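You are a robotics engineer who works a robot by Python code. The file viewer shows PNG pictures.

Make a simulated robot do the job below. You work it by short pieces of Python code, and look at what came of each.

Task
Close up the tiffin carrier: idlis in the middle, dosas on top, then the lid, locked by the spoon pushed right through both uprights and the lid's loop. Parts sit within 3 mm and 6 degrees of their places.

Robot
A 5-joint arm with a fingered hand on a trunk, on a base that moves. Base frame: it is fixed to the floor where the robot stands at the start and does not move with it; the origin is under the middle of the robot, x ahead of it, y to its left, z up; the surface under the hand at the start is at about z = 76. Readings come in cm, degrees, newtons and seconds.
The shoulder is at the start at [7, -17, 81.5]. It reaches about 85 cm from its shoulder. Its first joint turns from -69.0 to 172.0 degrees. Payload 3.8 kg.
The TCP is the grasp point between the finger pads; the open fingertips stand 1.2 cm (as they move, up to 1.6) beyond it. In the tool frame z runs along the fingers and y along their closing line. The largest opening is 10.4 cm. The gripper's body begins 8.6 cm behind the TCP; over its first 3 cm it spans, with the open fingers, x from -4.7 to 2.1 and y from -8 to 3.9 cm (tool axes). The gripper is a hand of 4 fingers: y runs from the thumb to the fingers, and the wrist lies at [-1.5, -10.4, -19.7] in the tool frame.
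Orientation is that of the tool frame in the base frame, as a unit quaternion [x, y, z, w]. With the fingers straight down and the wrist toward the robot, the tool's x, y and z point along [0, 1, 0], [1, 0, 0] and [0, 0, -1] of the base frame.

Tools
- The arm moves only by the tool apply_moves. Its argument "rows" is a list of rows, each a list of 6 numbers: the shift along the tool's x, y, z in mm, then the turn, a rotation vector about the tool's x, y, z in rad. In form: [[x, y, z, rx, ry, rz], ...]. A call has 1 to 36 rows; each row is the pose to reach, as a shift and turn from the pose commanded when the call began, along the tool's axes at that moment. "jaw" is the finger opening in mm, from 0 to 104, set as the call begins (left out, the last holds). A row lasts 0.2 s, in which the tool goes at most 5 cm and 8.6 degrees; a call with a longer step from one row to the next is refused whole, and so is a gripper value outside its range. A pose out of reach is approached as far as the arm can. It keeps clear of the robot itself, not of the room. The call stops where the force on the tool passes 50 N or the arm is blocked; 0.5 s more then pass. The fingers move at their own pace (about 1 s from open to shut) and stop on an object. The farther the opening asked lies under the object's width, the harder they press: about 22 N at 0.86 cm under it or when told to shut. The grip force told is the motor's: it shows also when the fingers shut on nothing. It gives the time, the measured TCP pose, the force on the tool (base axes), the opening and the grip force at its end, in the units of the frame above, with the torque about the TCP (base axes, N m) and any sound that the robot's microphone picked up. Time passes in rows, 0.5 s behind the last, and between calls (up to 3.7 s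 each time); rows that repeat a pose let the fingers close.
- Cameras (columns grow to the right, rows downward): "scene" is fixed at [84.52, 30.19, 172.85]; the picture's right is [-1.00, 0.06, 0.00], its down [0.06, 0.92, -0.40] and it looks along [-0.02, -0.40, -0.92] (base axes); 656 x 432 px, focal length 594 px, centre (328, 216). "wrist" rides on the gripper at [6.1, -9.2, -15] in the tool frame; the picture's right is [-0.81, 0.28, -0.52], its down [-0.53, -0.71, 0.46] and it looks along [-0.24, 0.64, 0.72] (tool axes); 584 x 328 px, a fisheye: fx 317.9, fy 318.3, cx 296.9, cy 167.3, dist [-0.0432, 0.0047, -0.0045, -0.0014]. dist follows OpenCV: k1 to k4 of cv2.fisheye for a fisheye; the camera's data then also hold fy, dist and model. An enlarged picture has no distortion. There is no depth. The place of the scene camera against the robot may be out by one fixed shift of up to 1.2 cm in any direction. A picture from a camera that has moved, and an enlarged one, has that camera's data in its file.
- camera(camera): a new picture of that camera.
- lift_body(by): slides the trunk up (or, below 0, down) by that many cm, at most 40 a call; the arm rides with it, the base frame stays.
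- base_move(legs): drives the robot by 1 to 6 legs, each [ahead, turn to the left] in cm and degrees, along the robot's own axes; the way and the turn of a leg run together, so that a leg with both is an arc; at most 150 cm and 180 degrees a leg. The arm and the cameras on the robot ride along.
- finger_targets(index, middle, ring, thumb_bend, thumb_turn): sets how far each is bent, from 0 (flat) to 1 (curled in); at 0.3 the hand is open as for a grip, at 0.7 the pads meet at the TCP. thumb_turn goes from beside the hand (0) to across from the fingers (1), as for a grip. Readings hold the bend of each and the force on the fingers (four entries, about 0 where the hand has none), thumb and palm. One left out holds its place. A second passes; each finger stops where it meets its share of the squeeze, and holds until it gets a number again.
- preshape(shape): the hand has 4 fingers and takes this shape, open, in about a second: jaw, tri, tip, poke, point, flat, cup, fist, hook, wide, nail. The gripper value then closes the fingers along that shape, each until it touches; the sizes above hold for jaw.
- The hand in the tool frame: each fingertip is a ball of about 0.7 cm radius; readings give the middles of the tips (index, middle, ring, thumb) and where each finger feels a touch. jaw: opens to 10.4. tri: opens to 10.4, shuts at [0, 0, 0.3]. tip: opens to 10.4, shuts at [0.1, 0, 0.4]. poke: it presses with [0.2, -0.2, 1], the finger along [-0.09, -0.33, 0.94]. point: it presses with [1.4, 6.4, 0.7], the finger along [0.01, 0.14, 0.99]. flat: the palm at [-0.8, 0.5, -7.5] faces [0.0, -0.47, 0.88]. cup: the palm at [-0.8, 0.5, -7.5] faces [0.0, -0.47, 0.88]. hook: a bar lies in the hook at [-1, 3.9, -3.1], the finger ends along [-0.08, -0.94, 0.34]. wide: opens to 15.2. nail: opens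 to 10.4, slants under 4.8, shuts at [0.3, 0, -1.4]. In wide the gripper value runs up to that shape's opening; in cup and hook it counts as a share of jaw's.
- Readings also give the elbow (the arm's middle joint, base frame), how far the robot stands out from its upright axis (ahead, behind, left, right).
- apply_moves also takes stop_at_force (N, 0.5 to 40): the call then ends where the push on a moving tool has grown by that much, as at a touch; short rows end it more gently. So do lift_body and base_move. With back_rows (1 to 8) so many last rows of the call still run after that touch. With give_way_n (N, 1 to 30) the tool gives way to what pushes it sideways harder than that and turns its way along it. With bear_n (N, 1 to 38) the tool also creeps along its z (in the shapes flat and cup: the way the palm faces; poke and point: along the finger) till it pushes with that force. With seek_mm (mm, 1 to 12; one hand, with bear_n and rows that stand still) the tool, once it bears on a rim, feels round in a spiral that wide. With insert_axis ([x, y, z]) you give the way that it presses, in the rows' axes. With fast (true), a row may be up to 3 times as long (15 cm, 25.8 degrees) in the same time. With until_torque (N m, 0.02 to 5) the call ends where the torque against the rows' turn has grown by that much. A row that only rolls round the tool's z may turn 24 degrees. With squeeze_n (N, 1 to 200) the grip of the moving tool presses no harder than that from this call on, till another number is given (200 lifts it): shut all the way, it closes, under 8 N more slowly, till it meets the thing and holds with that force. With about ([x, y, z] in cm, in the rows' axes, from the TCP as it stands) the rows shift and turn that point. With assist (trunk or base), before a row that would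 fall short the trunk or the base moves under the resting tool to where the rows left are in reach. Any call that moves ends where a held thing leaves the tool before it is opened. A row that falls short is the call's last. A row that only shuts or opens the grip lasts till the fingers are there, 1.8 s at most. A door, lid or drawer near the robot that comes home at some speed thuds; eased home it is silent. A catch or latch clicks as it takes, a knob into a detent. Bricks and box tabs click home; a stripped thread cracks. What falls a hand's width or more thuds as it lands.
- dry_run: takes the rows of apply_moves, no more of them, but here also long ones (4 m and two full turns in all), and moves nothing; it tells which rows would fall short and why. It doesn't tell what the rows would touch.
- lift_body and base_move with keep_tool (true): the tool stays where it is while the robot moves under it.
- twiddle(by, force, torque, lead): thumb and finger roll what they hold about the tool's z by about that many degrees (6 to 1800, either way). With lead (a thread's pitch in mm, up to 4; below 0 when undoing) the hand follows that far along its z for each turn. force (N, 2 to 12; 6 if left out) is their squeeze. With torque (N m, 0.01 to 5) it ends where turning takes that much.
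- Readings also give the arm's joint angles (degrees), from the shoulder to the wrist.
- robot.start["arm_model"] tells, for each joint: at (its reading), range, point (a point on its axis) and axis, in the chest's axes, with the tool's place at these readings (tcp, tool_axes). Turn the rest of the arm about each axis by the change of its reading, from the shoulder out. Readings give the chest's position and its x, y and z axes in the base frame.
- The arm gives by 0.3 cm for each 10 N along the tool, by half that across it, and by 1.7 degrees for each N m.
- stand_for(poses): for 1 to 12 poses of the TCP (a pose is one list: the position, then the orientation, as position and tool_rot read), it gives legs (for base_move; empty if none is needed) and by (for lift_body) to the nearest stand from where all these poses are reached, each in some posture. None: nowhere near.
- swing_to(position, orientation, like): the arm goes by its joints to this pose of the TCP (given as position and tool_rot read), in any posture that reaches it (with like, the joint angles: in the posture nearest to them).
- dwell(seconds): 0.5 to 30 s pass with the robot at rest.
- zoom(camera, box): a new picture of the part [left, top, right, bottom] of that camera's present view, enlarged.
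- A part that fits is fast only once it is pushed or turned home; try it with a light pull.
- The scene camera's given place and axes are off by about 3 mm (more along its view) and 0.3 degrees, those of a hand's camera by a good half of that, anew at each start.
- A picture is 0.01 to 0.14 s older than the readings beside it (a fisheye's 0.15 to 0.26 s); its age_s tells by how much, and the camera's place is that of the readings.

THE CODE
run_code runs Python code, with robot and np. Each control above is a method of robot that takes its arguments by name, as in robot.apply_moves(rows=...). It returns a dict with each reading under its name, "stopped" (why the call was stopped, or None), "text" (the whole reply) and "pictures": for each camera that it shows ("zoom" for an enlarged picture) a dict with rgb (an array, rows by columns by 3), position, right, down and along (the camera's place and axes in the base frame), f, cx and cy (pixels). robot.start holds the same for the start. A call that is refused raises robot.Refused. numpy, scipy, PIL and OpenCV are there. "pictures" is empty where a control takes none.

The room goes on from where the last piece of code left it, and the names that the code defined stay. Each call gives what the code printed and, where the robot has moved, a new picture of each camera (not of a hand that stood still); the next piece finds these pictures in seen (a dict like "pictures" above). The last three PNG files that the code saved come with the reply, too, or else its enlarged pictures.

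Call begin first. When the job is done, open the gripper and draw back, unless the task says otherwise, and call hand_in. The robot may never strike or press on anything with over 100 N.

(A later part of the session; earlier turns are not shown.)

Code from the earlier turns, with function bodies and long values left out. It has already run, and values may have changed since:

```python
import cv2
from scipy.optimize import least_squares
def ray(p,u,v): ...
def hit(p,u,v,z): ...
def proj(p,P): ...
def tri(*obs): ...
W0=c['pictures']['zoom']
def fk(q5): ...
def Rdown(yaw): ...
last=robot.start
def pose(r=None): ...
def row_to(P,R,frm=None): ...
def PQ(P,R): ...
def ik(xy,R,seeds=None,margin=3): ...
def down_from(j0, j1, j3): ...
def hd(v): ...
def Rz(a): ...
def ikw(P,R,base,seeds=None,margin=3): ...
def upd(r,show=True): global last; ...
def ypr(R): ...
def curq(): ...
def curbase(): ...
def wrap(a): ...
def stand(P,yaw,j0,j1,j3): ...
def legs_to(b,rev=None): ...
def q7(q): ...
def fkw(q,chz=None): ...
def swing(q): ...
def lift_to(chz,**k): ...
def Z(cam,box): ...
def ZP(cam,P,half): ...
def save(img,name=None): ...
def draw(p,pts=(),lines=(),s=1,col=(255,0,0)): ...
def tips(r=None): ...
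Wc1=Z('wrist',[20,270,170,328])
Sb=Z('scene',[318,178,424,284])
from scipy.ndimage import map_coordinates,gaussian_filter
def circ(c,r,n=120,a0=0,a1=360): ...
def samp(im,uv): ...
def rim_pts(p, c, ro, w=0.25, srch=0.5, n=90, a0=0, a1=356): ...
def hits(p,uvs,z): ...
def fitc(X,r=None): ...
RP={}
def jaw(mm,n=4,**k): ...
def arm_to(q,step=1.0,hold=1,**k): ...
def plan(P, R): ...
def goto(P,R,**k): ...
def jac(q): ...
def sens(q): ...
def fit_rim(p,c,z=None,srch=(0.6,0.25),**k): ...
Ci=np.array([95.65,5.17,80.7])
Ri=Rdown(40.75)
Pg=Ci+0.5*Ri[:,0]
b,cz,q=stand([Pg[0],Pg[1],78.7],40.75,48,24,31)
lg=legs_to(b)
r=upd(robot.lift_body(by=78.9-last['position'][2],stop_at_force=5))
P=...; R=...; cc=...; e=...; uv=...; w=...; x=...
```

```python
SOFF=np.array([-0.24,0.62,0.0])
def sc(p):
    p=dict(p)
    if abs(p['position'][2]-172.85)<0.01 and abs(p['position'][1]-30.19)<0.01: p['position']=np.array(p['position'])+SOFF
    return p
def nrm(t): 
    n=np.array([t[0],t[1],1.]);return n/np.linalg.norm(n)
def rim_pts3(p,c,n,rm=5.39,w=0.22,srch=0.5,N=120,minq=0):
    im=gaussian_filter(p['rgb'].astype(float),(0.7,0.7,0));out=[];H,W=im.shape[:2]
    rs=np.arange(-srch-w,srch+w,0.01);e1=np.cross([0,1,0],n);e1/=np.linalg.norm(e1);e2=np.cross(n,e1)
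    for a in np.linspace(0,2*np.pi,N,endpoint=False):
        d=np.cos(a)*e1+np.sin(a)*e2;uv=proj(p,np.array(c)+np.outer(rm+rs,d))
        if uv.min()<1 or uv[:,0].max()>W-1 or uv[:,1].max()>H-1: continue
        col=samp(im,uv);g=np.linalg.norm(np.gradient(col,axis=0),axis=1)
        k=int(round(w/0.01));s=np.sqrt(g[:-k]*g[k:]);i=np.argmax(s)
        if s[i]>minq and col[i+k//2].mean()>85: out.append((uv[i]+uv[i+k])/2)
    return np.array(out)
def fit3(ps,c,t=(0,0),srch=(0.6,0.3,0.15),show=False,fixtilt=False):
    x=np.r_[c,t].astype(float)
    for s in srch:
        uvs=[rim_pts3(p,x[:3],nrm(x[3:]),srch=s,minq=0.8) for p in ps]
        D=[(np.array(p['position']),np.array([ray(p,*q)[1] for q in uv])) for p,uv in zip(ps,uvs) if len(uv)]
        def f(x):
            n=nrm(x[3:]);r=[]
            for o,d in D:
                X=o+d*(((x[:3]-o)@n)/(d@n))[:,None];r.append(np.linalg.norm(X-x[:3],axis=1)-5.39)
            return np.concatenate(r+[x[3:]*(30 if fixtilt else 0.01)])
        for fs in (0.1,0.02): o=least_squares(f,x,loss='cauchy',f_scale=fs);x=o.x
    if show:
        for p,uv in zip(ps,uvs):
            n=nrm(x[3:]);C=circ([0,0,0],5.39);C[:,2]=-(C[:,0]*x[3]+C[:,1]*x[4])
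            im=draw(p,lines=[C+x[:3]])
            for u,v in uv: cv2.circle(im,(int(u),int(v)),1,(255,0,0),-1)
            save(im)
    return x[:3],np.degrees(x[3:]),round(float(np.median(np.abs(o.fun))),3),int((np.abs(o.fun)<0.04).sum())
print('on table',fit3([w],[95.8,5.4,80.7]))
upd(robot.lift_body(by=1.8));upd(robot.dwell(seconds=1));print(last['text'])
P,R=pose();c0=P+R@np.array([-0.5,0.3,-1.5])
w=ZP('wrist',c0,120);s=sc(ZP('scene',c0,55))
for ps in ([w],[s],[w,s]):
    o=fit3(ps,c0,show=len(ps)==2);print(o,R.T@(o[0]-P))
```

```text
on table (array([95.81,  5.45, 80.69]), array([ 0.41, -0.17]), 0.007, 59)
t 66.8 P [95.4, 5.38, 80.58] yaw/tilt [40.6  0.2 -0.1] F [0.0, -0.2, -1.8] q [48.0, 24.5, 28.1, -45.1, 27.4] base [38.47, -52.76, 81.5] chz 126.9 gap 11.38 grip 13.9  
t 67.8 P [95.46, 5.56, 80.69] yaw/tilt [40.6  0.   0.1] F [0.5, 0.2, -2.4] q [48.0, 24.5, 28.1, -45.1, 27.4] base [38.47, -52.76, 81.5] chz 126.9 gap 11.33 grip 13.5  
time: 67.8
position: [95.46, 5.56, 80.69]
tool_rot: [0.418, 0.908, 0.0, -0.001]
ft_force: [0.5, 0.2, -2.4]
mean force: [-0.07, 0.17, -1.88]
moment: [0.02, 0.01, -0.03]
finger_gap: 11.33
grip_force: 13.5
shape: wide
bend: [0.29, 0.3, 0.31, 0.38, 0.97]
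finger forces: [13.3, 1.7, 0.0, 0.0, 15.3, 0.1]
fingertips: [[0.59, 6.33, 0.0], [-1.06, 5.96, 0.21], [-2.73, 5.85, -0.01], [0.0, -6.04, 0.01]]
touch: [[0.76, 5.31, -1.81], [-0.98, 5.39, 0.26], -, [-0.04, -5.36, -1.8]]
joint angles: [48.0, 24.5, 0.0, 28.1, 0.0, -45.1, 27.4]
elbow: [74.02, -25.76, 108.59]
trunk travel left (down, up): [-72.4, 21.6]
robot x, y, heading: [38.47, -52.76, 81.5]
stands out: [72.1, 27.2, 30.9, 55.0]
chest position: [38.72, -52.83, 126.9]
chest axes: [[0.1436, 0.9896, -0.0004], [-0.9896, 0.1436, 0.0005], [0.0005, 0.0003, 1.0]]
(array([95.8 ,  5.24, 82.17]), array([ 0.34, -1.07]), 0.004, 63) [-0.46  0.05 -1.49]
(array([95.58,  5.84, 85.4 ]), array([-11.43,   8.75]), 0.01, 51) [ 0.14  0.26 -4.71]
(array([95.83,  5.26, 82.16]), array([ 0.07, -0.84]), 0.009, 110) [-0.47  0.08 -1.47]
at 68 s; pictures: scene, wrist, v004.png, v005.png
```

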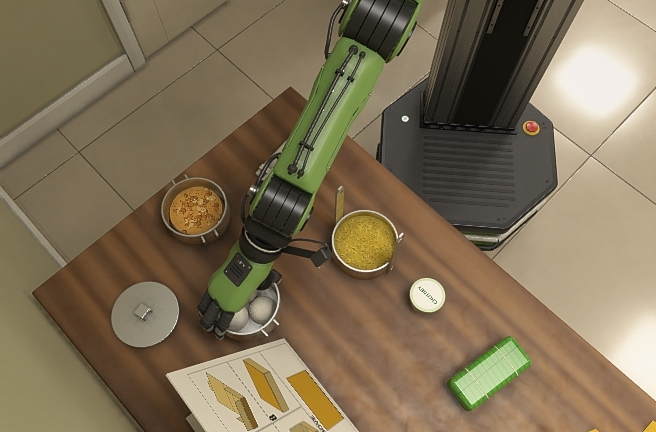

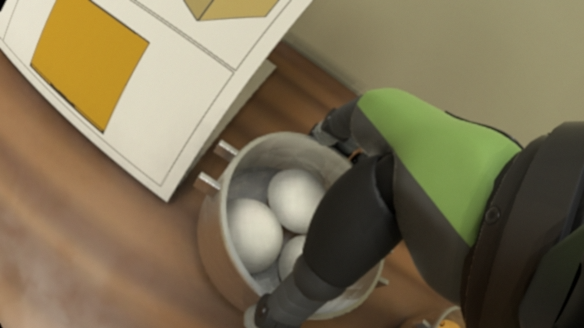

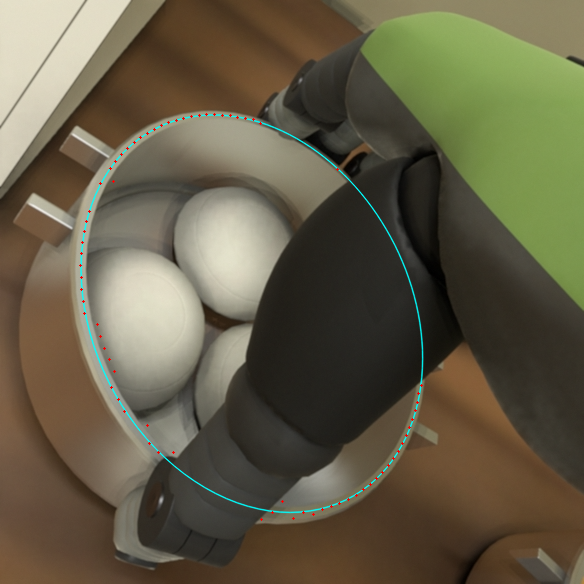

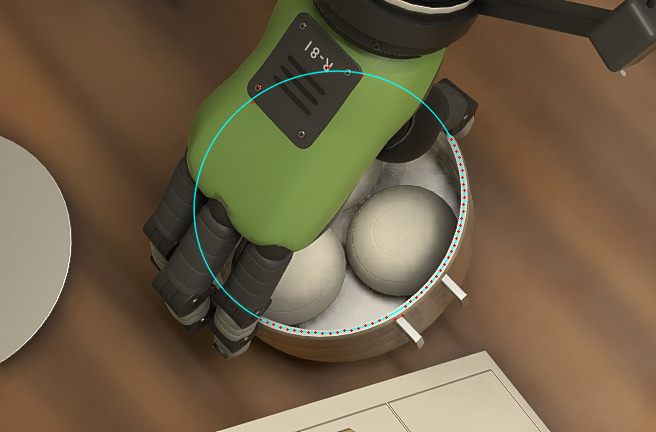

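```python
upd(robot.apply_moves(rows=[[-4,0,-2,0,0,0],[-8,0,-4,0,0,0],[-8,0,-4,0,0,0]],stop_at_force=4))
r=upd(robot.lift_body(by=6,stop_at_force=4))
assert not r['stopped']
upd(robot.lift_body(by=13))
Cc=np.array([75.9,-4.08,80.7]);Yc=46.3;Rc=Rdown(Yc)
Pc=Cc+0.47*Rc[:,0]
b,cz,qc=stand([Pc[0],Pc[1],100],Yc,92,30,40);print(b,cz,qc,sens(qc),legs_to(b,True))
lg=legs_to(b,True)
upd(robot.base_move(legs=lg[:2]))
print(last['finger forces'])
```

```text
t 68.7 P [95.97, 5.1, 80.93] yaw/tilt [40.5 -0.3 -0.5] F [0.4, 0.6, -2.2] q [47.3, 25.0, 29.4, -45.7, 27.3] base [38.47, -52.76, 81.5] chz 126.9 gap 11.28 grip 14.4  
t 73.0 P [96.07, 5.14, 86.87] yaw/tilt [40.5 -0.3 -0.6] F [0.5, 0.4, -1.3] q [47.2, 25.0, 29.8, -46.0, 27.4] base [38.47, -52.76, 81.5] chz 132.88 gap 11.23 grip 13.6  
t 75.0 P [95.97, 5.12, 99.9] yaw/tilt [40.5 -0.2 -0.7] F [-0.4, 0.5, -1.8] q [47.0, 25.0, 29.9, -45.9, 27.5] base [38.47, -52.76, 81.5] chz 146.1 gap 11.23 grip 14.1  
(np.float64(10.695755963127596), np.float64(-54.722114181861485), np.float64(74.96391814801554)) 99.0683034577706 [ 92.    30.    40.   -94.74  -1.65] (np.float64(0.4353521616645991), np.float64(1.3870391303295246), np.float64(-0.5502703248636326)) [[0, -77.65854659870229], [-28.1056453389017, 0], [0, 70.8789760942231]]
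t 80.1 P [79.19, -97.94, 100.13] yaw/tilt [-36.4  -0.4  -0.5] F [-0.3, 0.1, -1.7] q [47.4, 25.0, 29.3, -45.8, 27.4] base [10.03, -54.88, 5.1] chz 146.08 gap 11.24 grip 14.1  
[14.8, 1.8, 0.0, 0.0, 17.3, 0.0]
at 80 s; pictures: scene, wrist
```

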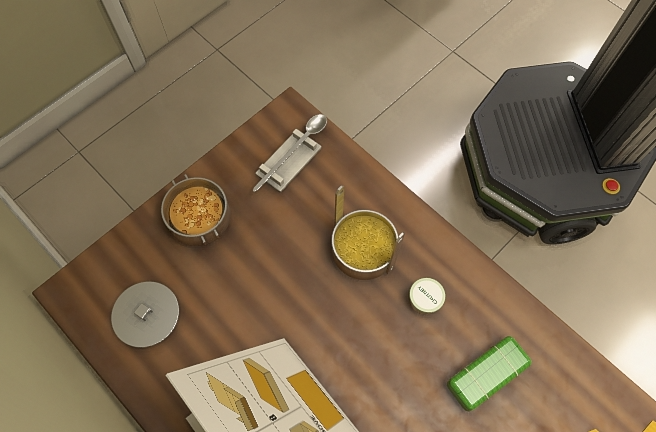

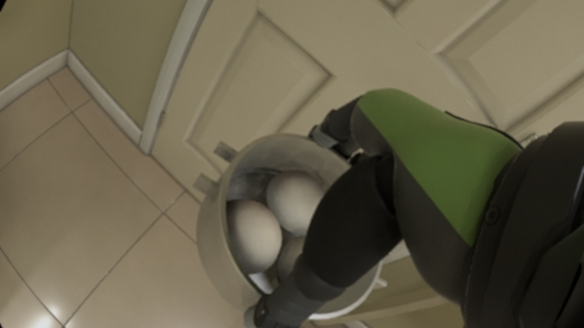

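```python
def morph(qt,n=30):
    q0=curq();f0=fkw(q0);rows=[]
    for i in range(n):
        s=(1-np.cos(np.pi*(i+1)/n))/2;a=q0+(np.array(qt)-q0)*s
        o=min(down_from(*a[:3]),key=lambda x:np.abs(np.array(x[0])-a).sum())
        rows.append([float(x) for x in row_to(*fkw(o[0]),frm=f0)])
    rows.append(rows[-1])
    d=robot.dry_run(rows=rows)['text'].split('\n')[0];print(d)
    assert 'every row' in d
    return upd(robot.apply_moves(rows=rows))
morph(qc)
upd(robot.lift_body(by=-38))
upd(robot.base_move(legs=[[0,float(74.96-curbase()[2]-0.8)]]))
print(last['finger forces'],plan([Pc[0],Pc[1],99],Rc))
```

```text
every row is in reach
t 87.5 P [79.99, -98.83, 146.96] yaw/tilt [-24.    0.1   0.1] F [0.1, 0.4, -2.3] q [91.6, 30.0, 40.9, -95.3, -1.3] base [10.06, -54.88, 5.1] chz 146.02 gap 11.27 grip 13.9  
t 92.2 P [79.93, -98.78, 109.05] yaw/tilt [-24.2   0.2  -0.1] F [0.9, 0.0, -1.9] q [91.2, 29.9, 41.4, -95.6, -1.2] base [10.06, -54.88, 5.1] chz 108.24 gap 11.27 grip 13.8  
t 95.7 P [76.61, -6.59, 109.04] yaw/tilt [44.5  0.3 -0.2] F [0.0, -0.6, -1.9] q [91.5, 29.9, 40.6, -95.2, -1.6] base [9.76, -55.14, 73.0] chz 108.24 gap 11.04 grip 14.2  
[13.2, 1.5, 0.0, 0.1, 15.3, 0.1] (array([ 91.48,  27.61,  36.35, -90.67,  -1.13]), np.float64(99.88415164079795))
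at 96 s; pictures: scene, wrist
```

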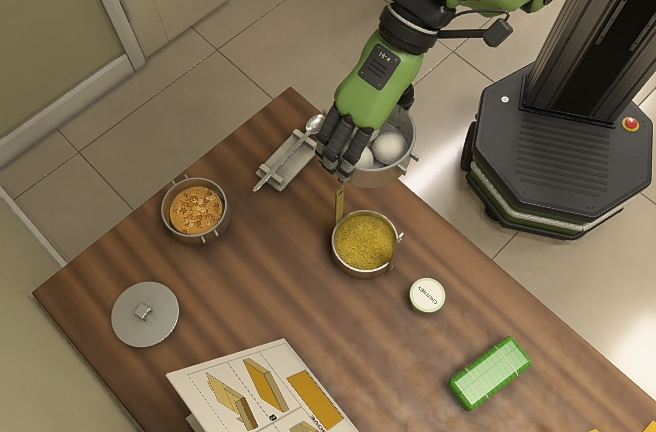

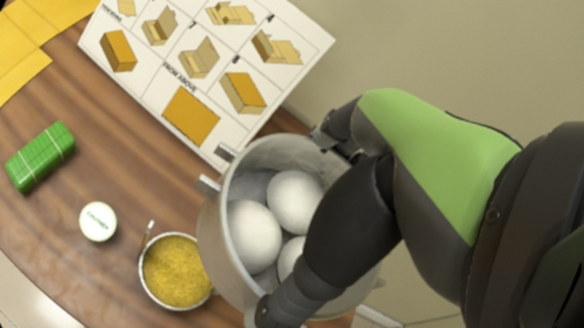

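```python
goto([Pc[0],Pc[1],99.5],Rc)
P,R=pose();c0=P+R@np.array([-0.47,0.07,-1.48])
w=ZP('wrist',c0,120);s=sc(ZP('scene',c0+[0,0,-6],55))
o=fit3([w],c0);print('tier w',o,R.T@(o[0]-P))
o=fit3([w,s],c0);print('tier ws',o,R.T@(o[0]-P))
w2=ZP('wrist',Cc+[-3,3,4],70);s2=sc(ZP('scene',Cc+[0,0,6],55))
print('carrier w',fit3([w2],Cc,fixtilt=True),'s',fit_rim(s2,Cc)[:2])
save(w['rgb']);save(w2['rgb']);save(s['rgb'])
```

```text
goto dq [-0.02 -2.29 -4.25  4.53  0.47] dtrunk -7.86
t 97.4 P [75.58, -3.66, 107.33] yaw/tilt [46.2 -0.  -0.1] F [0.2, 0.5, -1.9] q [91.4, 27.6, 36.5, -90.6, -1.1] base [9.76, -55.14, 73.0] chz 108.34 gap 11.04 grip 13.0  
t 98.9 P [75.5, -3.69, 99.72] yaw/tilt [46.2 -0.  -0.1] F [0.1, -0.1, -1.8] q [91.2, 27.6, 36.7, -90.6, -1.0] base [9.76, -55.14, 73.0] chz 100.74 gap 11.04 grip 14.6  
tier w (array([ 76.05,  -3.93, 101.06]), array([ 0.82, -1.43]), 0.004, 69) [-0.57  0.21 -1.34]
tier ws (array([ 75.88,  -4.03, 101.32]), array([ 1.93, -0.77]), 0.028, 85) [-0.52  0.02 -1.6 ]
carrier w (array([75.98, -3.97, 80.73]), array([-0., -0.]), 0.008, 61) s (array([75.9 , -4.06,  5.38]), np.float64(0.06801332729722809))
at 99 s; pictures: scene, wrist, v006.png, v007.png, v008.png
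```

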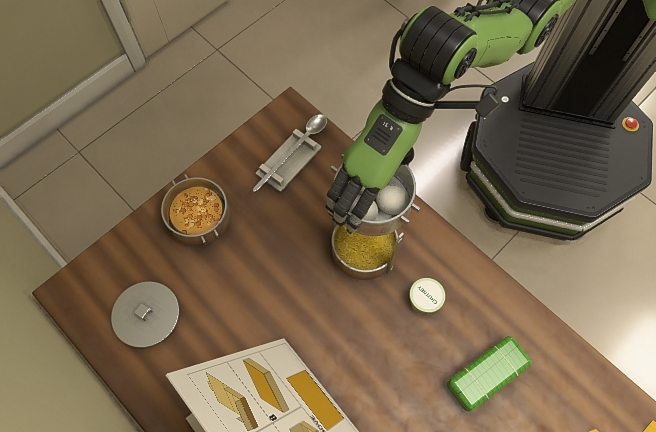

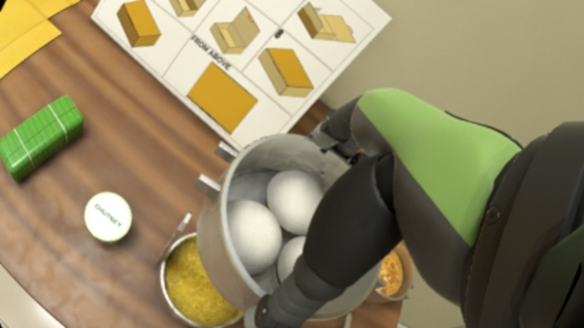

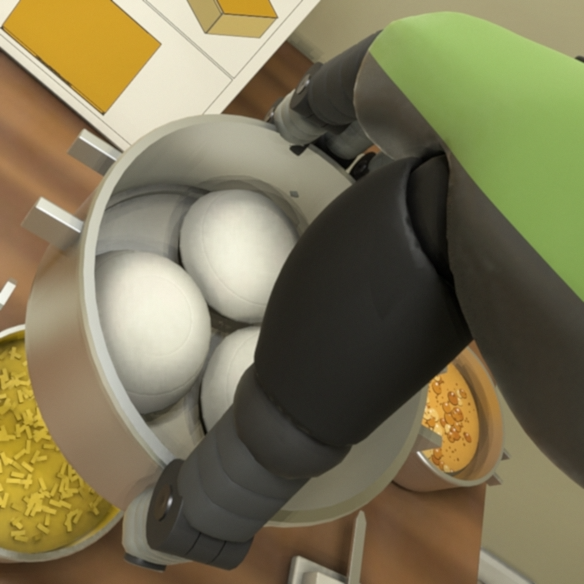

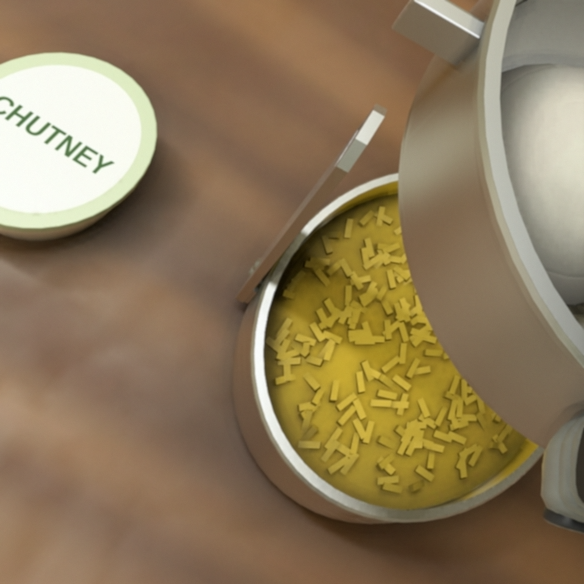

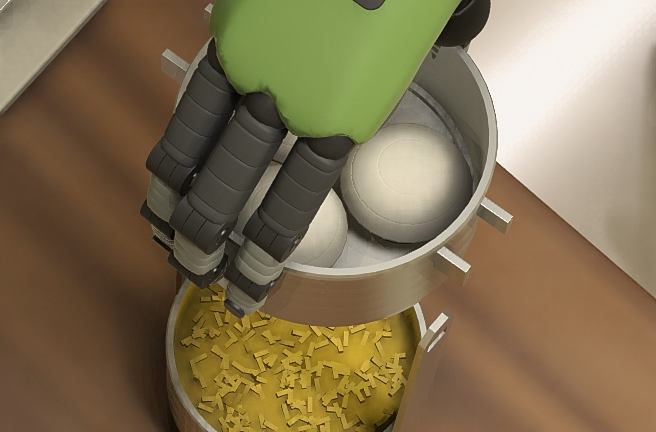

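```python
def hitp(p,u,v,c,n):
    o,d=ray(p,u,v);return o+d*((np.array(c)-o)@n)/(d@n)
U=[hit(sc(Sb),*q,92.6) for q in [(201,40),(452,231)]];print('uprights scene',U,hd(U[0]-U[1])+90,(U[0]+U[1])/2)
U=[hit(Wc1,*q,92.6) for q in [(467,433),(86,372)]];print('uprights wrist',U,hd(U[0]-U[1])+90,(U[0]+U[1])/2)
print(tri((w2,370,127),(Wc1,86,372),(W0,186,335)),tri((w2,370,127),(sc(Sb),452,231)))
ct,tt,_,_=fit3([w],c0);nt=nrm(np.radians(tt))
L=[hitp(w,*q,ct-0.4*nt,nt) for q in [(84,134),(42,202),(441,438)]];print(L,hd(ct-(L[0]+L[1])/2)+90,hd(L[2]-L[1])+90)
L=[hitp(s,*q,ct-0.4*nt,nt) for q in [(171,53),(467,265),(510,215)]];print(L,hd(L[0]-L[1])+90)
```

```text
uprights scene [array([80.06, -8.2 , 92.6 ]), array([71.66, -0.09, 92.6 ])] 45.99747559155881 [75.86 -4.15 92.6 ]
uprights wrist [array([80.11, -8.13, 92.6 ]), array([71.73, -0.06, 92.6 ])] 46.09099852836603 [75.92 -4.09 92.6 ]
(array([71.76, -0.03, 92.75]), [0.03, 0.04, 0.01]) (array([71.72, -0.01, 92.85]), [0.02, 0.02])
[array([ 72.08,   1.41, 100.85]), array([ 70.48,  -0.31, 100.83]), array([ 80.05,  -9.18, 100.47])] 46.82291630658791 47.18777237611677
[array([ 81.18,  -7.68, 100.49]), array([ 71.82,   1.14, 100.84]), array([ 70.15,  -0.6 , 100.82])] 46.705173584152284
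at 99 s; pictures: none, as the robot has not moved
```

```python
def frame(n,yaw):
    y=np.array([np.cos(np.radians(yaw)),np.sin(np.radians(yaw)),0]);y=y-n*(y@n);y/=np.linalg.norm(y)
    return np.array([np.cross(y,n),y,n]).T
def tool_for(c,n,yaw,c2,yaw2):
    P,R=pose();D=frame(np.array([0,0,1.]),yaw2)@frame(n,yaw).T
    return np.array(c2)+D@(P-c),D@R
Yc=46.05;Cc=np.array([75.96,-4.0,80.7])
Pt,Rt=tool_for(ct,nt,46.9,[Cc[0],Cc[1],98.6],Yc);print(Pt,ypr(Rt))
goto(Pt,Rt)
def look_tier(ctool,show=True):
    P,R=pose();c0=P+R@np.array(ctool)
    w=ZP('wrist',c0+R@np.array([2,0,1.5]),125)
    ct,tt,e,k=fit3([w],c0);nt=nrm(np.radians(tt))
    print('tier',ct,'tilt',tt,e,k,'in tool',R.T@(ct-P),'bottom',ct-4.7*nt,'err rim',Rc.T@(ct-Cc),'err bottom',Rc.T@(ct-4.7*nt-Cc))
    return w,ct,nt,R.T@(ct-P)
w,ct,nt,ctool=look_tier([-0.57,0.21,-1.34])
w2=ZP('wrist',Cc+[-3,3,6],80);s=sc(ZP('scene',Cc+[0,0,14],55))
print('carrier w',fit3([w2],Cc,fixtilt=True))
```

```text
[75.43 -3.79 97.25] [np.float64(45.35715633706668), np.float64(0.41963026225743344), np.float64(-1.6864783226410673)]
  goto dq [-4.86  0.01  4.74 -1.01  1.03] dtrunk 0.05
t 99.4 P [75.51, -3.69, 99.48] yaw/tilt [46.2 -0.  -0.1] F [0.4, -0.5, -1.3] q [91.2, 27.6, 36.6, -90.5, -1.0] base [9.76, -55.14, 73.0] chz 100.74 gap 11.04 grip 14.1  
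t 100.4 P [75.48, -3.73, 97.04] yaw/tilt [45.6  0.8 -1.4] F [-0.1, 0.3, -1.4] q [86.8, 27.6, 40.5, -91.4, -0.1] base [9.76, -55.14, 73.0] chz 100.74 gap 11.04 grip 14.5  
tier [75.9  -3.99 98.48] tilt [0.59 0.22] 0.007 63 in tool [-0.52  0.09 -1.43] bottom [75.85 -4.01 93.78] err rim [  0.05  -0.03 -17.78] err bottom [  0.07  -0.08 -13.08]
carrier w (array([75.9 , -4.2 , 80.22]), array([-0.01,  0.01]), 0.013, 58)
at 100 s; pictures: scene, wrist, 117_zoom.png, 119_zoom.png, 121_zoom.png
```

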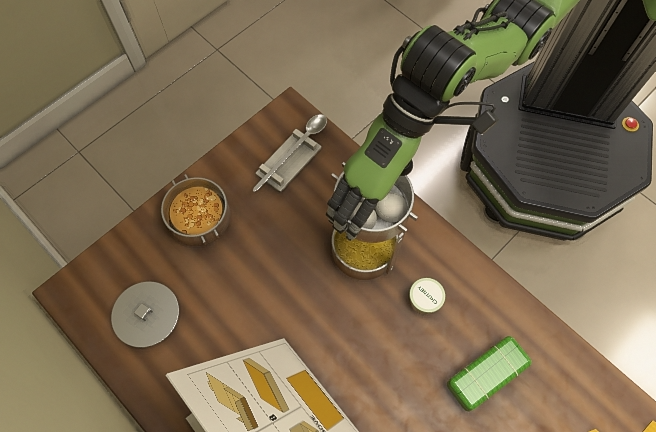

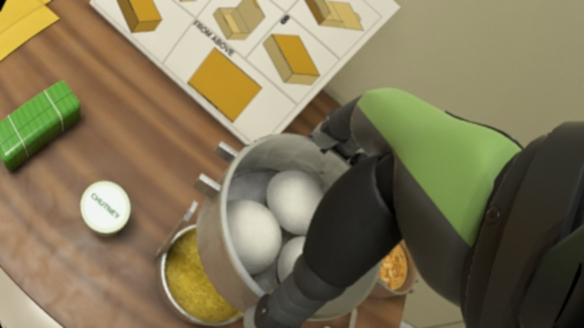

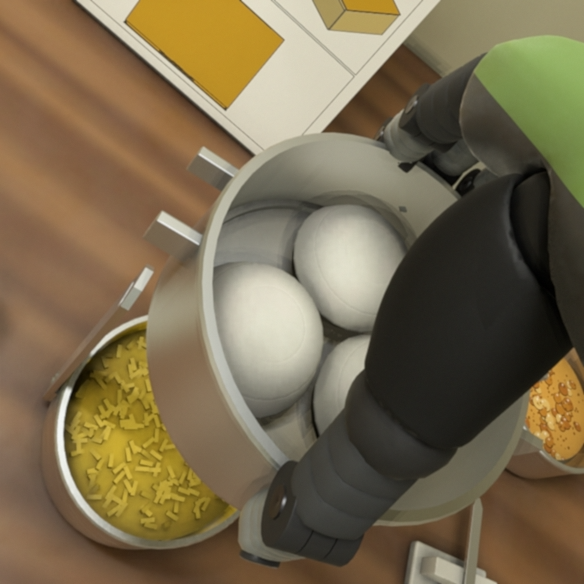

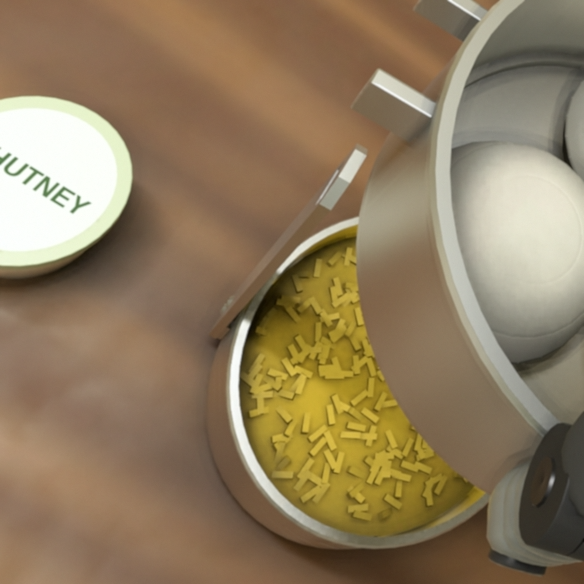

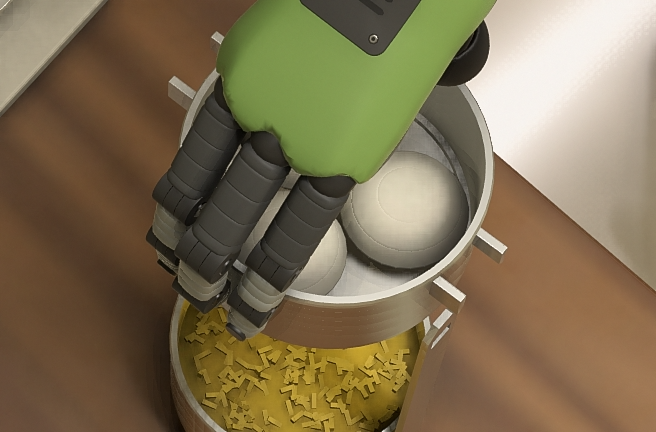

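```python
r=upd(robot.lift_body(by=-3.8,stop_at_force=3))
w,ct,nt,ctool=look_tier(ctool)
w2=ZP('wrist',[71.76,-0.03,92.75],55);s=sc(ZP('scene',Cc+[0,0,12],55))
print(last['finger forces'],last['moment'])
```

```text
t 103.2 P [75.56, -3.79, 93.33] yaw/tilt [45.6  0.8 -1.4] F [0.0, -0.4, -1.5] q [86.7, 27.6, 40.6, -91.4, -0.1] base [9.76, -55.14, 73.0] chz 97.02 gap 11.04 grip 13.9  
tier [75.96 -4.04 94.83] tilt [0.45 0.15] 0.002 60 in tool [-0.49  0.08 -1.49] bottom [75.92 -4.05 90.13] err rim [ -0.02  -0.03 -14.13] err bottom [-0.   -0.06 -9.43]
[13.4, 1.4, 0.1, 0.0, 15.3, 0.0] [0.01, 0.01, 0.02]
at 103 s; pictures: scene, wrist, 125_zoom.png, 127_zoom.png, 129_zoom.png
```

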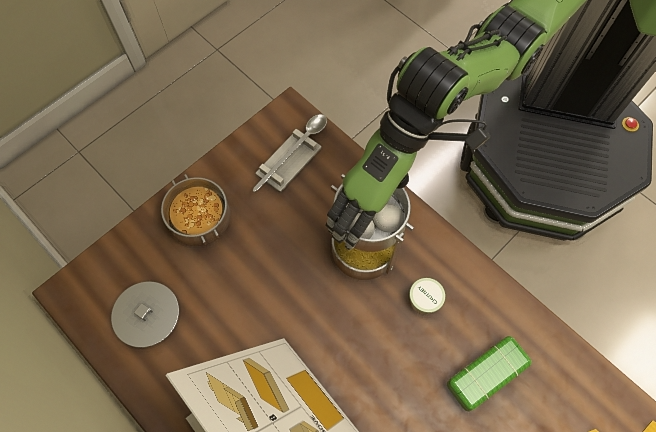

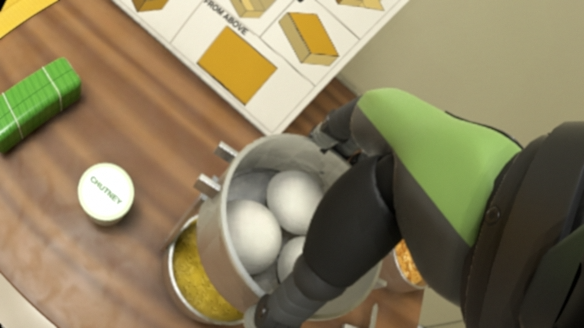

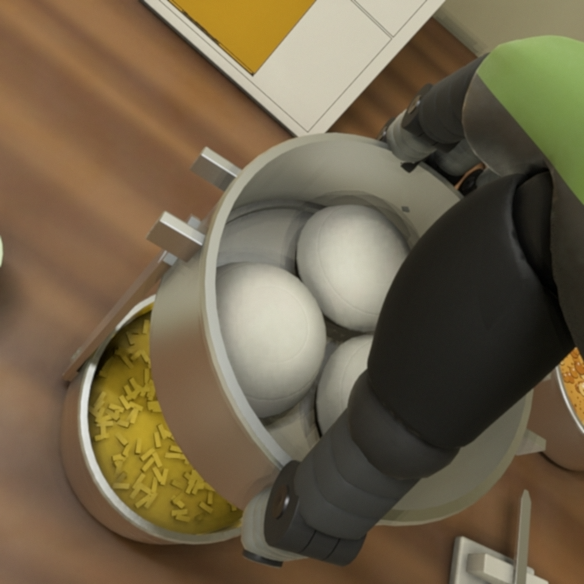

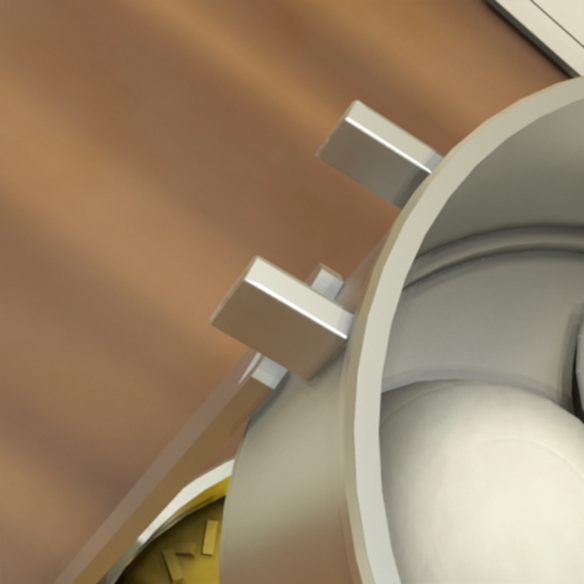

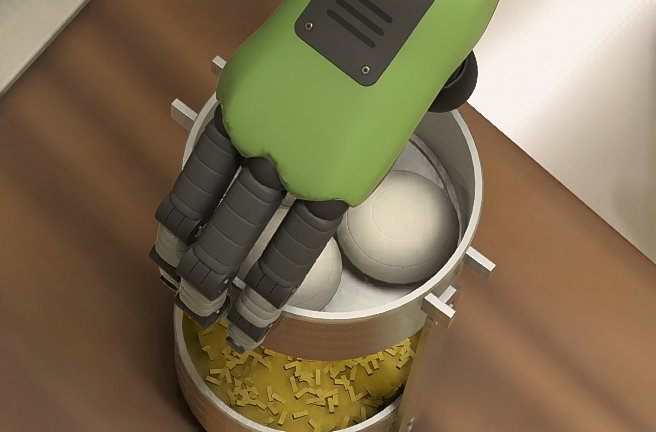

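```python
r=upd(robot.lift_body(by=-3.5,stop_at_force=3))
w,ct,nt,ctool=look_tier(ctool)
w2=ZP('wrist',[71.76,-0.03,91.75],55);s=sc(ZP('scene',Cc+[0,0,10],55))
print(last['finger forces'],last['moment'])
```

```text
t 106.0 P [75.4, -3.81, 89.76] yaw/tilt [45.6  0.7 -1.5] F [0.5, 0.5, -2.1] q [86.9, 27.6, 40.6, -91.5, -0.2] base [9.76, -55.14, 73.0] chz 93.36 gap 11.04 grip 14.2  
tier [75.89 -4.03 91.34] tilt [0.55 0.04] 0.006 64 in tool [-0.55  0.17 -1.57] bottom [75.85 -4.03 86.64] err rim [  0.03  -0.07 -10.64] err bottom [ 0.06 -0.1  -5.94]
[13.3, 1.5, 0.0, 0.1, 15.3, 0.1] [0.01, -0.01, 0.0]
at 106 s; pictures: scene, wrist, 133_zoom.png, 135_zoom.png, 137_zoom.png
```

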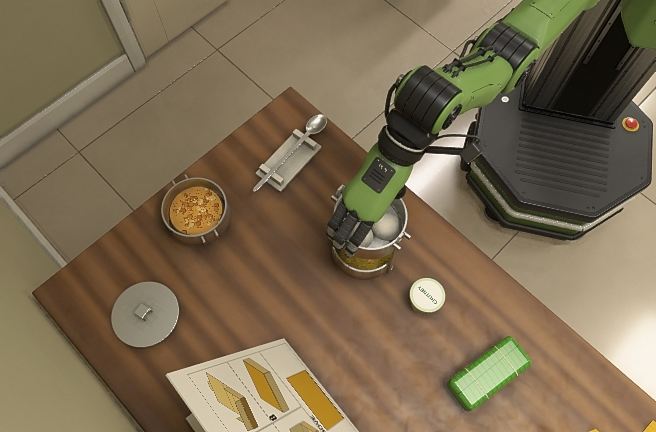

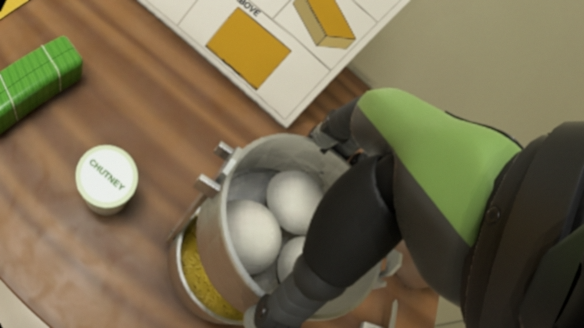

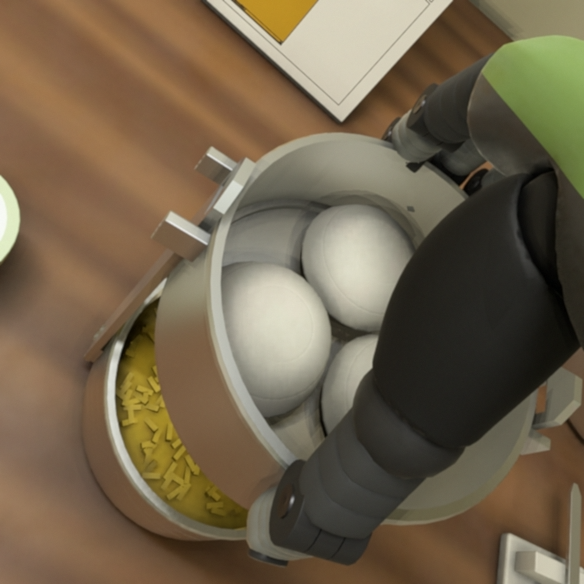

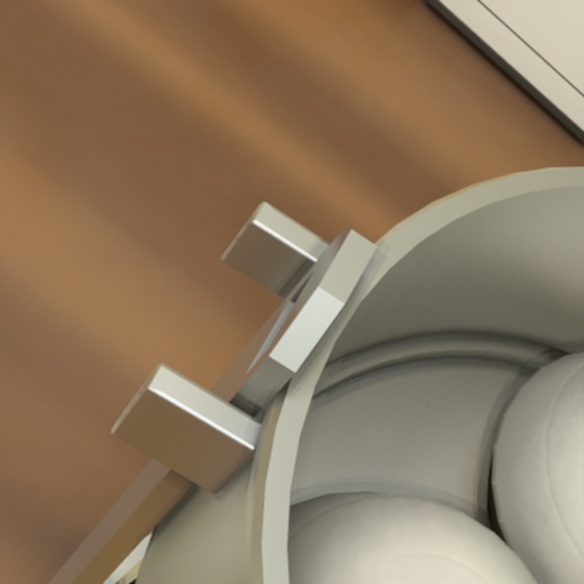

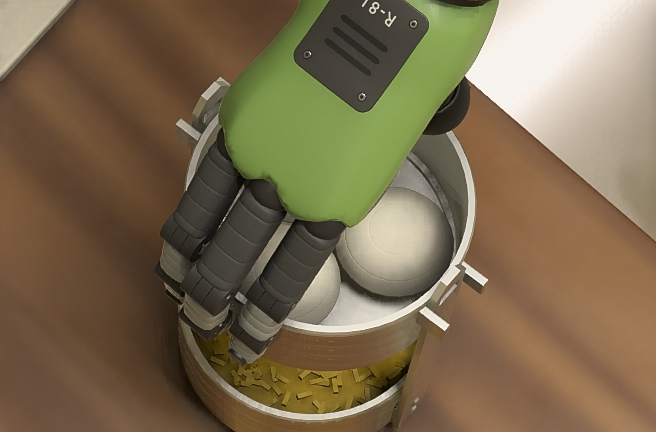

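```python
r=upd(robot.lift_body(by=-5.2,stop_at_force=3))
def settle(maxn=8,step=0.25,fz=1.0):
    for i in range(maxn):
        upd(robot.lift_body(by=-step),False);r=upd(robot.dwell(seconds=0.6),False)
        print('  z',r['position'][2],'chz',r['chest position'][2],'meanF',r['mean force'],'M',r['moment'],r['finger forces'])
        if r['mean force'][2]>fz: break
if not r['stopped']: settle()
w,ct,nt,ctool=look_tier(ctool)
s=sc(ZP('scene',Cc+[0,0,5],55))
```

```text
t 109.7 P [75.47, -3.68, 84.66] yaw/tilt [45.4  0.7 -1.5] F [-0.7, 0.8, -2.5] q [86.8, 27.6, 40.6, -91.4, -0.1] base [9.76, -55.14, 73.0] chz 88.32 gap 11.04 grip 14.1  
  z 84.37 chz 88.02 meanF [-0.14, -0.23, -1.95] M [-0.01, -0.01, -0.04] [13.4, 1.5, 0.0, 0.0, 15.2, 0.0]
  z 84.2 chz 87.91 meanF [0.21, 0.15, -2.01] M [0.0, -0.04, -0.02] [13.3, 1.5, 0.0, 0.0, 15.3, 0.0]
  z 83.73 chz 87.37 meanF [-0.08, 0.1, -1.86] M [-0.01, 0.0, 0.01] [13.2, 1.4, 0.0, 0.0, 15.3, 0.1]
  z 83.8 chz 87.11 meanF [-0.16, -0.29, -0.2] M [0.06, -0.03, 0.02] [13.5, 1.9, 0.0, 0.0, 16.3, 0.0]
  z 83.69 chz 86.95 meanF [1.7, 1.25, 4.8] M [-0.01, 0.04, 0.06] [14.5, 2.0, 0.1, 0.1, 15.0, 0.1]
tier [75.97 -4.06 85.22] tilt [-0.03  0.05] 0.002 63 in tool [-0.64  0.27 -1.51] bottom [75.98 -4.07 80.52] err rim [-0.05 -0.04 -4.52] err bottom [-0.06 -0.04  0.18]
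at 116 s; pictures: scene, wrist, 151_zoom.png, 153_zoom.png
```

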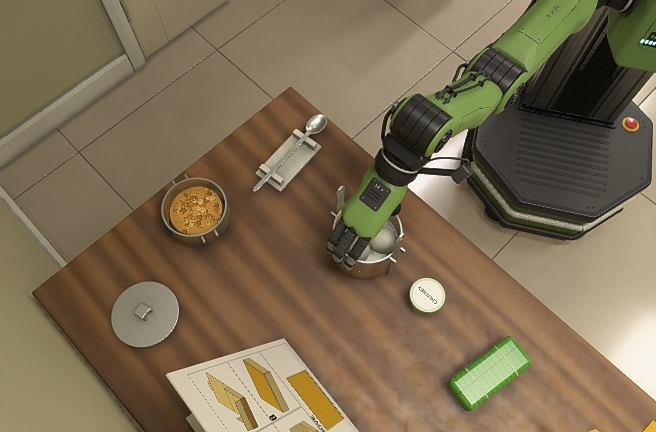

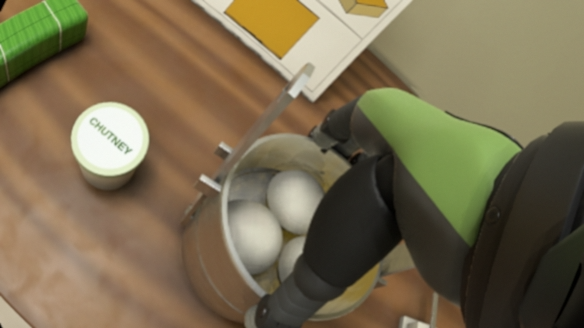

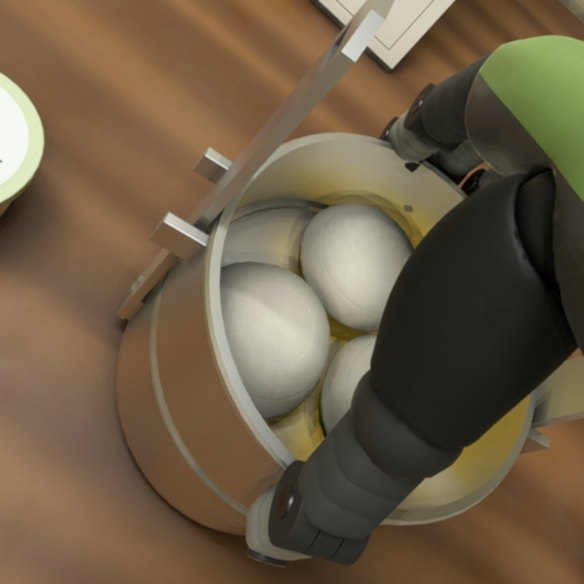

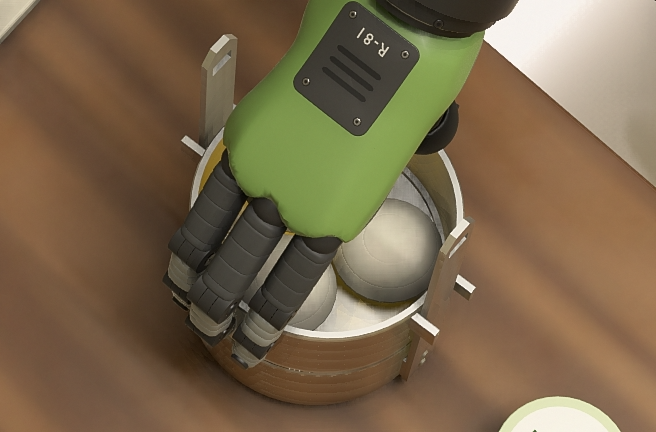

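```python
jaw(135,6)
r=upd(robot.lift_body(by=5,stop_at_force=4))
if not r['stopped']: upd(robot.lift_body(by=13))
w=ZP('wrist',Cc+[0,0,4.5],75);print(fit3([w],Cc+[0,0,4.5]))
Cd=np.array([104.45,-12.0,80.7])
sd=sc(ZP('scene',Cd,50));print('dosa',fit_rim(sd,Cd)[:2])
b,cz,qd=stand([104.2,-11.5,79],26,46,25,30);print(b,cz,qd,sens(qd),legs_to(b))
```

```text
t 119.7 P [75.48, -3.75, 83.76] yaw/tilt [45.6  0.4 -1.4] F [0.3, 0.2, -0.4] q [87.2, 27.6, 40.3, -91.3, -0.3] base [9.76, -55.14, 73.0] chz 86.95 gap 13.43 grip 0.1  
   tips [[0.59, 7.44, -0.75], [-1.17, 7.51, -0.61], [-2.75, 7.57, -0.96], [0.02, -7.56, -0.73]] ff [0.0, 0.0, 0.1, 0.1, 0.0, 0.0] bend [0.21, 0.21, 0.19, 0.0, 1.0]
t 123.4 P [75.48, -4.03, 88.63] yaw/tilt [45.7  0.5 -1.5] F [-0.2, -0.8, 0.1] q [87.2, 27.7, 40.4, -91.4, -0.3] base [9.76, -55.14, 73.0] chz 91.88 gap 13.43 grip 0.1  
t 125.4 P [75.62, -3.89, 101.44] yaw/tilt [45.7  0.5 -1.5] F [0.5, -0.2, 0.3] q [87.2, 27.7, 40.3, -91.3, -0.3] base [9.76, -55.14, 73.0] chz 104.85 gap 13.43 grip 0.0  
(array([75.9 , -3.97, 85.01]), array([ 0.32, -0.17]), 0.009, 110)
dosa (array([104.45, -12.01,   5.39]), np.float64(0.00643124919320881))
(np.float64(35.57731372633482), np.float64(-54.350450414299154), np.float64(68.60659746281104)) 125.99567409165736 [ 46.    25.    30.   -45.47  29.21] (np.float64(-1.9307621513897966), np.float64(-1.2034626187062487), np.float64(1.181917976152121)) [[0, -70.49920583580844], [25.41068311830773, 0], [0, 66.1491374713043]]
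at 125 s; pictures: scene, wrist, 159_zoom.png, 161_zoom.png
```

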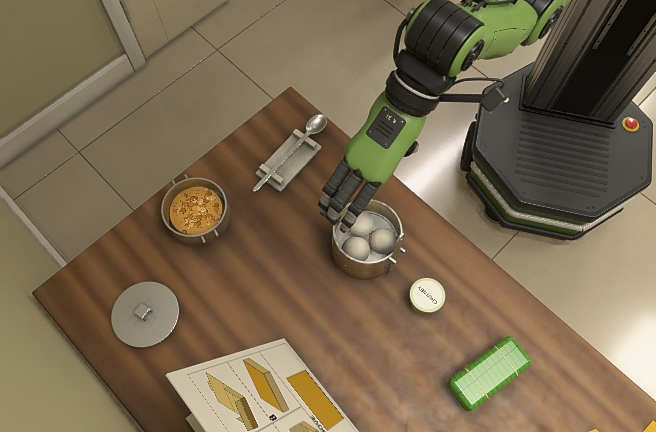

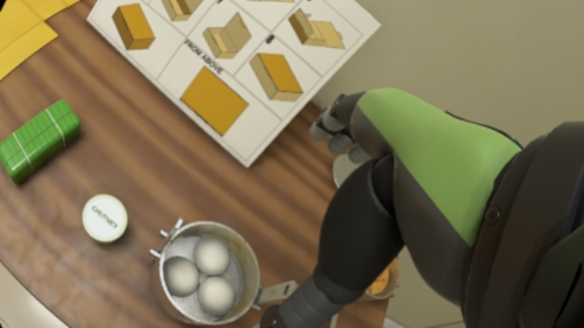

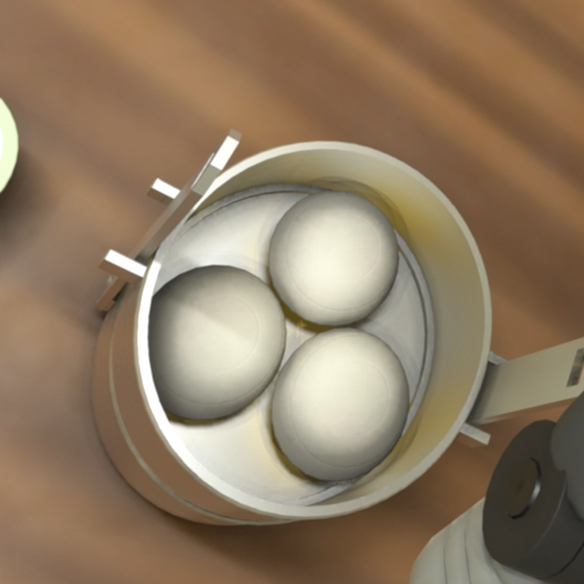

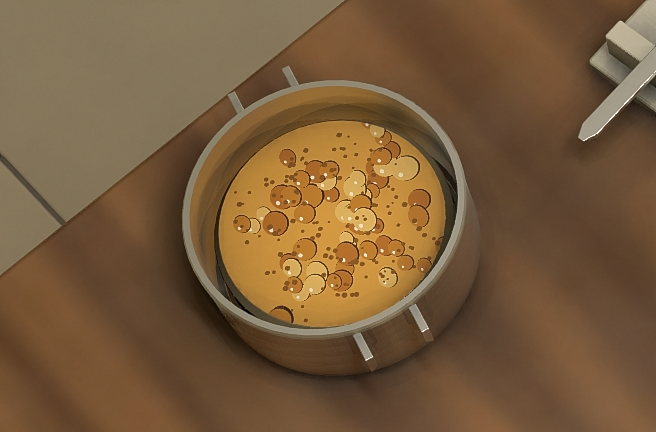

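```python
lg=legs_to(b,False)
upd(robot.base_move(legs=lg[:2]))
lift_to(146)
morph(qd,20)
upd(robot.base_move(legs=[[0,float(b[2]-curbase()[2])]]))
Rd=Rdown(26.0);Pd=Cd+0.5*Rd[:,0]
print(plan([Pd[0],Pd[1],94],Rd))
```

```text
t 130.6 P [104.72, -99.67, 101.6] yaw/tilt [-25.3   0.5  -1.4] F [-0.5, 0.1, -0.7] q [87.3, 27.7, 40.4, -91.4, -0.3] base [34.69, -54.49, 1.9] chz 104.83 gap 13.43 grip 0.1  
t 135.5 P [104.84, -99.61, 141.51] yaw/tilt [-25.3   0.4  -1.3] F [-1.0, -0.4, -0.2] q [87.6, 27.6, 40.1, -91.3, -0.4] base [34.69, -54.49, 1.9] chz 144.63 gap 13.43 grip 0.0  
t 136.4 P [104.71, -99.68, 142.86] yaw/tilt [-25.3   0.4  -1.5] F [-0.7, -0.8, 0.6] q [87.6, 27.7, 40.0, -91.3, -0.4] base [34.69, -54.49, 1.9] chz 145.97 gap 13.43 grip 0.1  
every row is in reach
t 140.7 P [101.26, -100.52, 99.03] yaw/tilt [-40.5  -0.1  -0.2] F [-0.3, 0.5, 0.3] q [45.6, 25.0, 30.9, -45.9, 29.0] base [34.69, -54.49, 1.9] chz 145.97 gap 13.43 grip 0.0  
t 143.9 P [104.01, -12.39, 99.02] yaw/tilt [25.7 -0.1 -0.2] F [-0.2, -0.1, 0.6] q [45.6, 25.1, 30.9, -46.0, 29.0] base [34.83, -54.66, 68.3] chz 146.05 gap 13.43 grip 0.0  
(array([ 48.03,  24.94,  28.6 , -45.75,  27.95]), np.float64(140.03332660482317))
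at 144 s; pictures: scene, wrist
```

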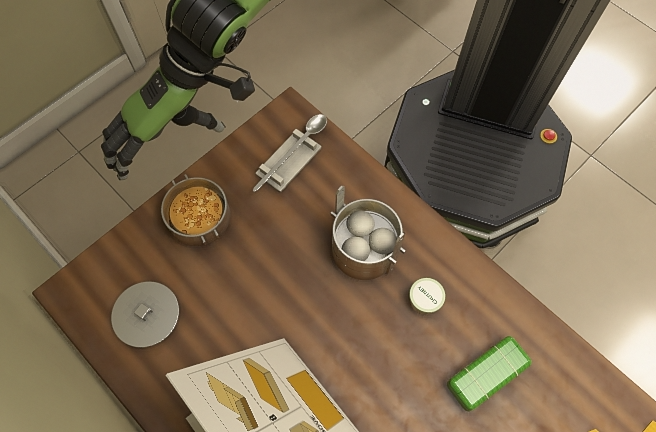

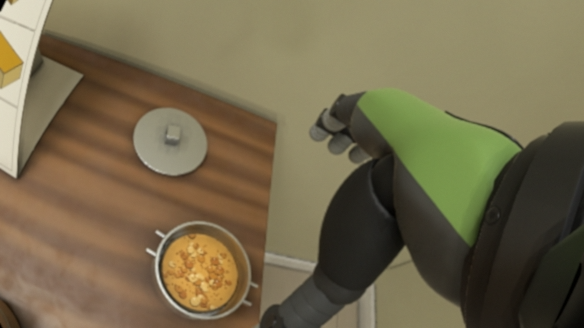

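```python
Cl=np.array([112.85,5.1,77.0])
goto([Pd[0],Pd[1],94],Rd)
Wl1=ZP('wrist',Cl+[0,0,1],48)
w=ZP('wrist',Cd,75);print(fit3([w],Cd));Wd1=w
upd(robot.lift_body(by=84-last['position'][2],stop_at_force=6))
Wl2=ZP('wrist',Cl+[0,0,1],48)
w=ZP('wrist',Cd,100);x,e,uv=fit_rim(w,Cd);print(x,e)
P,R=pose();print('centre in tool',R.T@(np.array([x[0],x[1],80.7])-P))
save(Wl1['rgb']);save(Wl2['rgb']);save(w['rgb'])
```

```text
goto dq [ 2.43 -0.16 -2.3   0.25 -1.05] dtrunk -6.02
t 144.8 P [104.22, -11.59, 100.1] yaw/tilt [25.8  0.1  0.1] F [-0.2, -0.1, 0.0] q [47.9, 24.9, 28.9, -45.9, 28.1] base [34.83, -54.66, 68.3] chz 146.05 gap 13.43 grip 0.0  
t 146.1 P [104.07, -11.56, 94.11] yaw/tilt [25.8  0.1  0.1] F [-0.4, 0.7, 0.5] q [48.0, 24.9, 28.8, -45.9, 28.1] base [34.83, -54.66, 68.3] chz 140.01 gap 13.43 grip 0.0  
(array([104.54, -12.12,  80.83]), array([ 0.14, -0.02]), 0.002, 111)
t 152.8 P [104.09, -11.78, 83.92] yaw/tilt [25.8  0.2  0. ] F [-0.5, 0.2, -0.5] q [47.9, 24.9, 28.8, -45.9, 28.1] base [34.83, -54.66, 68.3] chz 129.82 gap 13.43 grip 0.1  
[104.55 -11.93   5.38] 0.013847203146027276
centre in tool [-0.33  0.36  3.22]
at 153 s; pictures: scene, wrist, v009.png, v010.png, v011.png
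```

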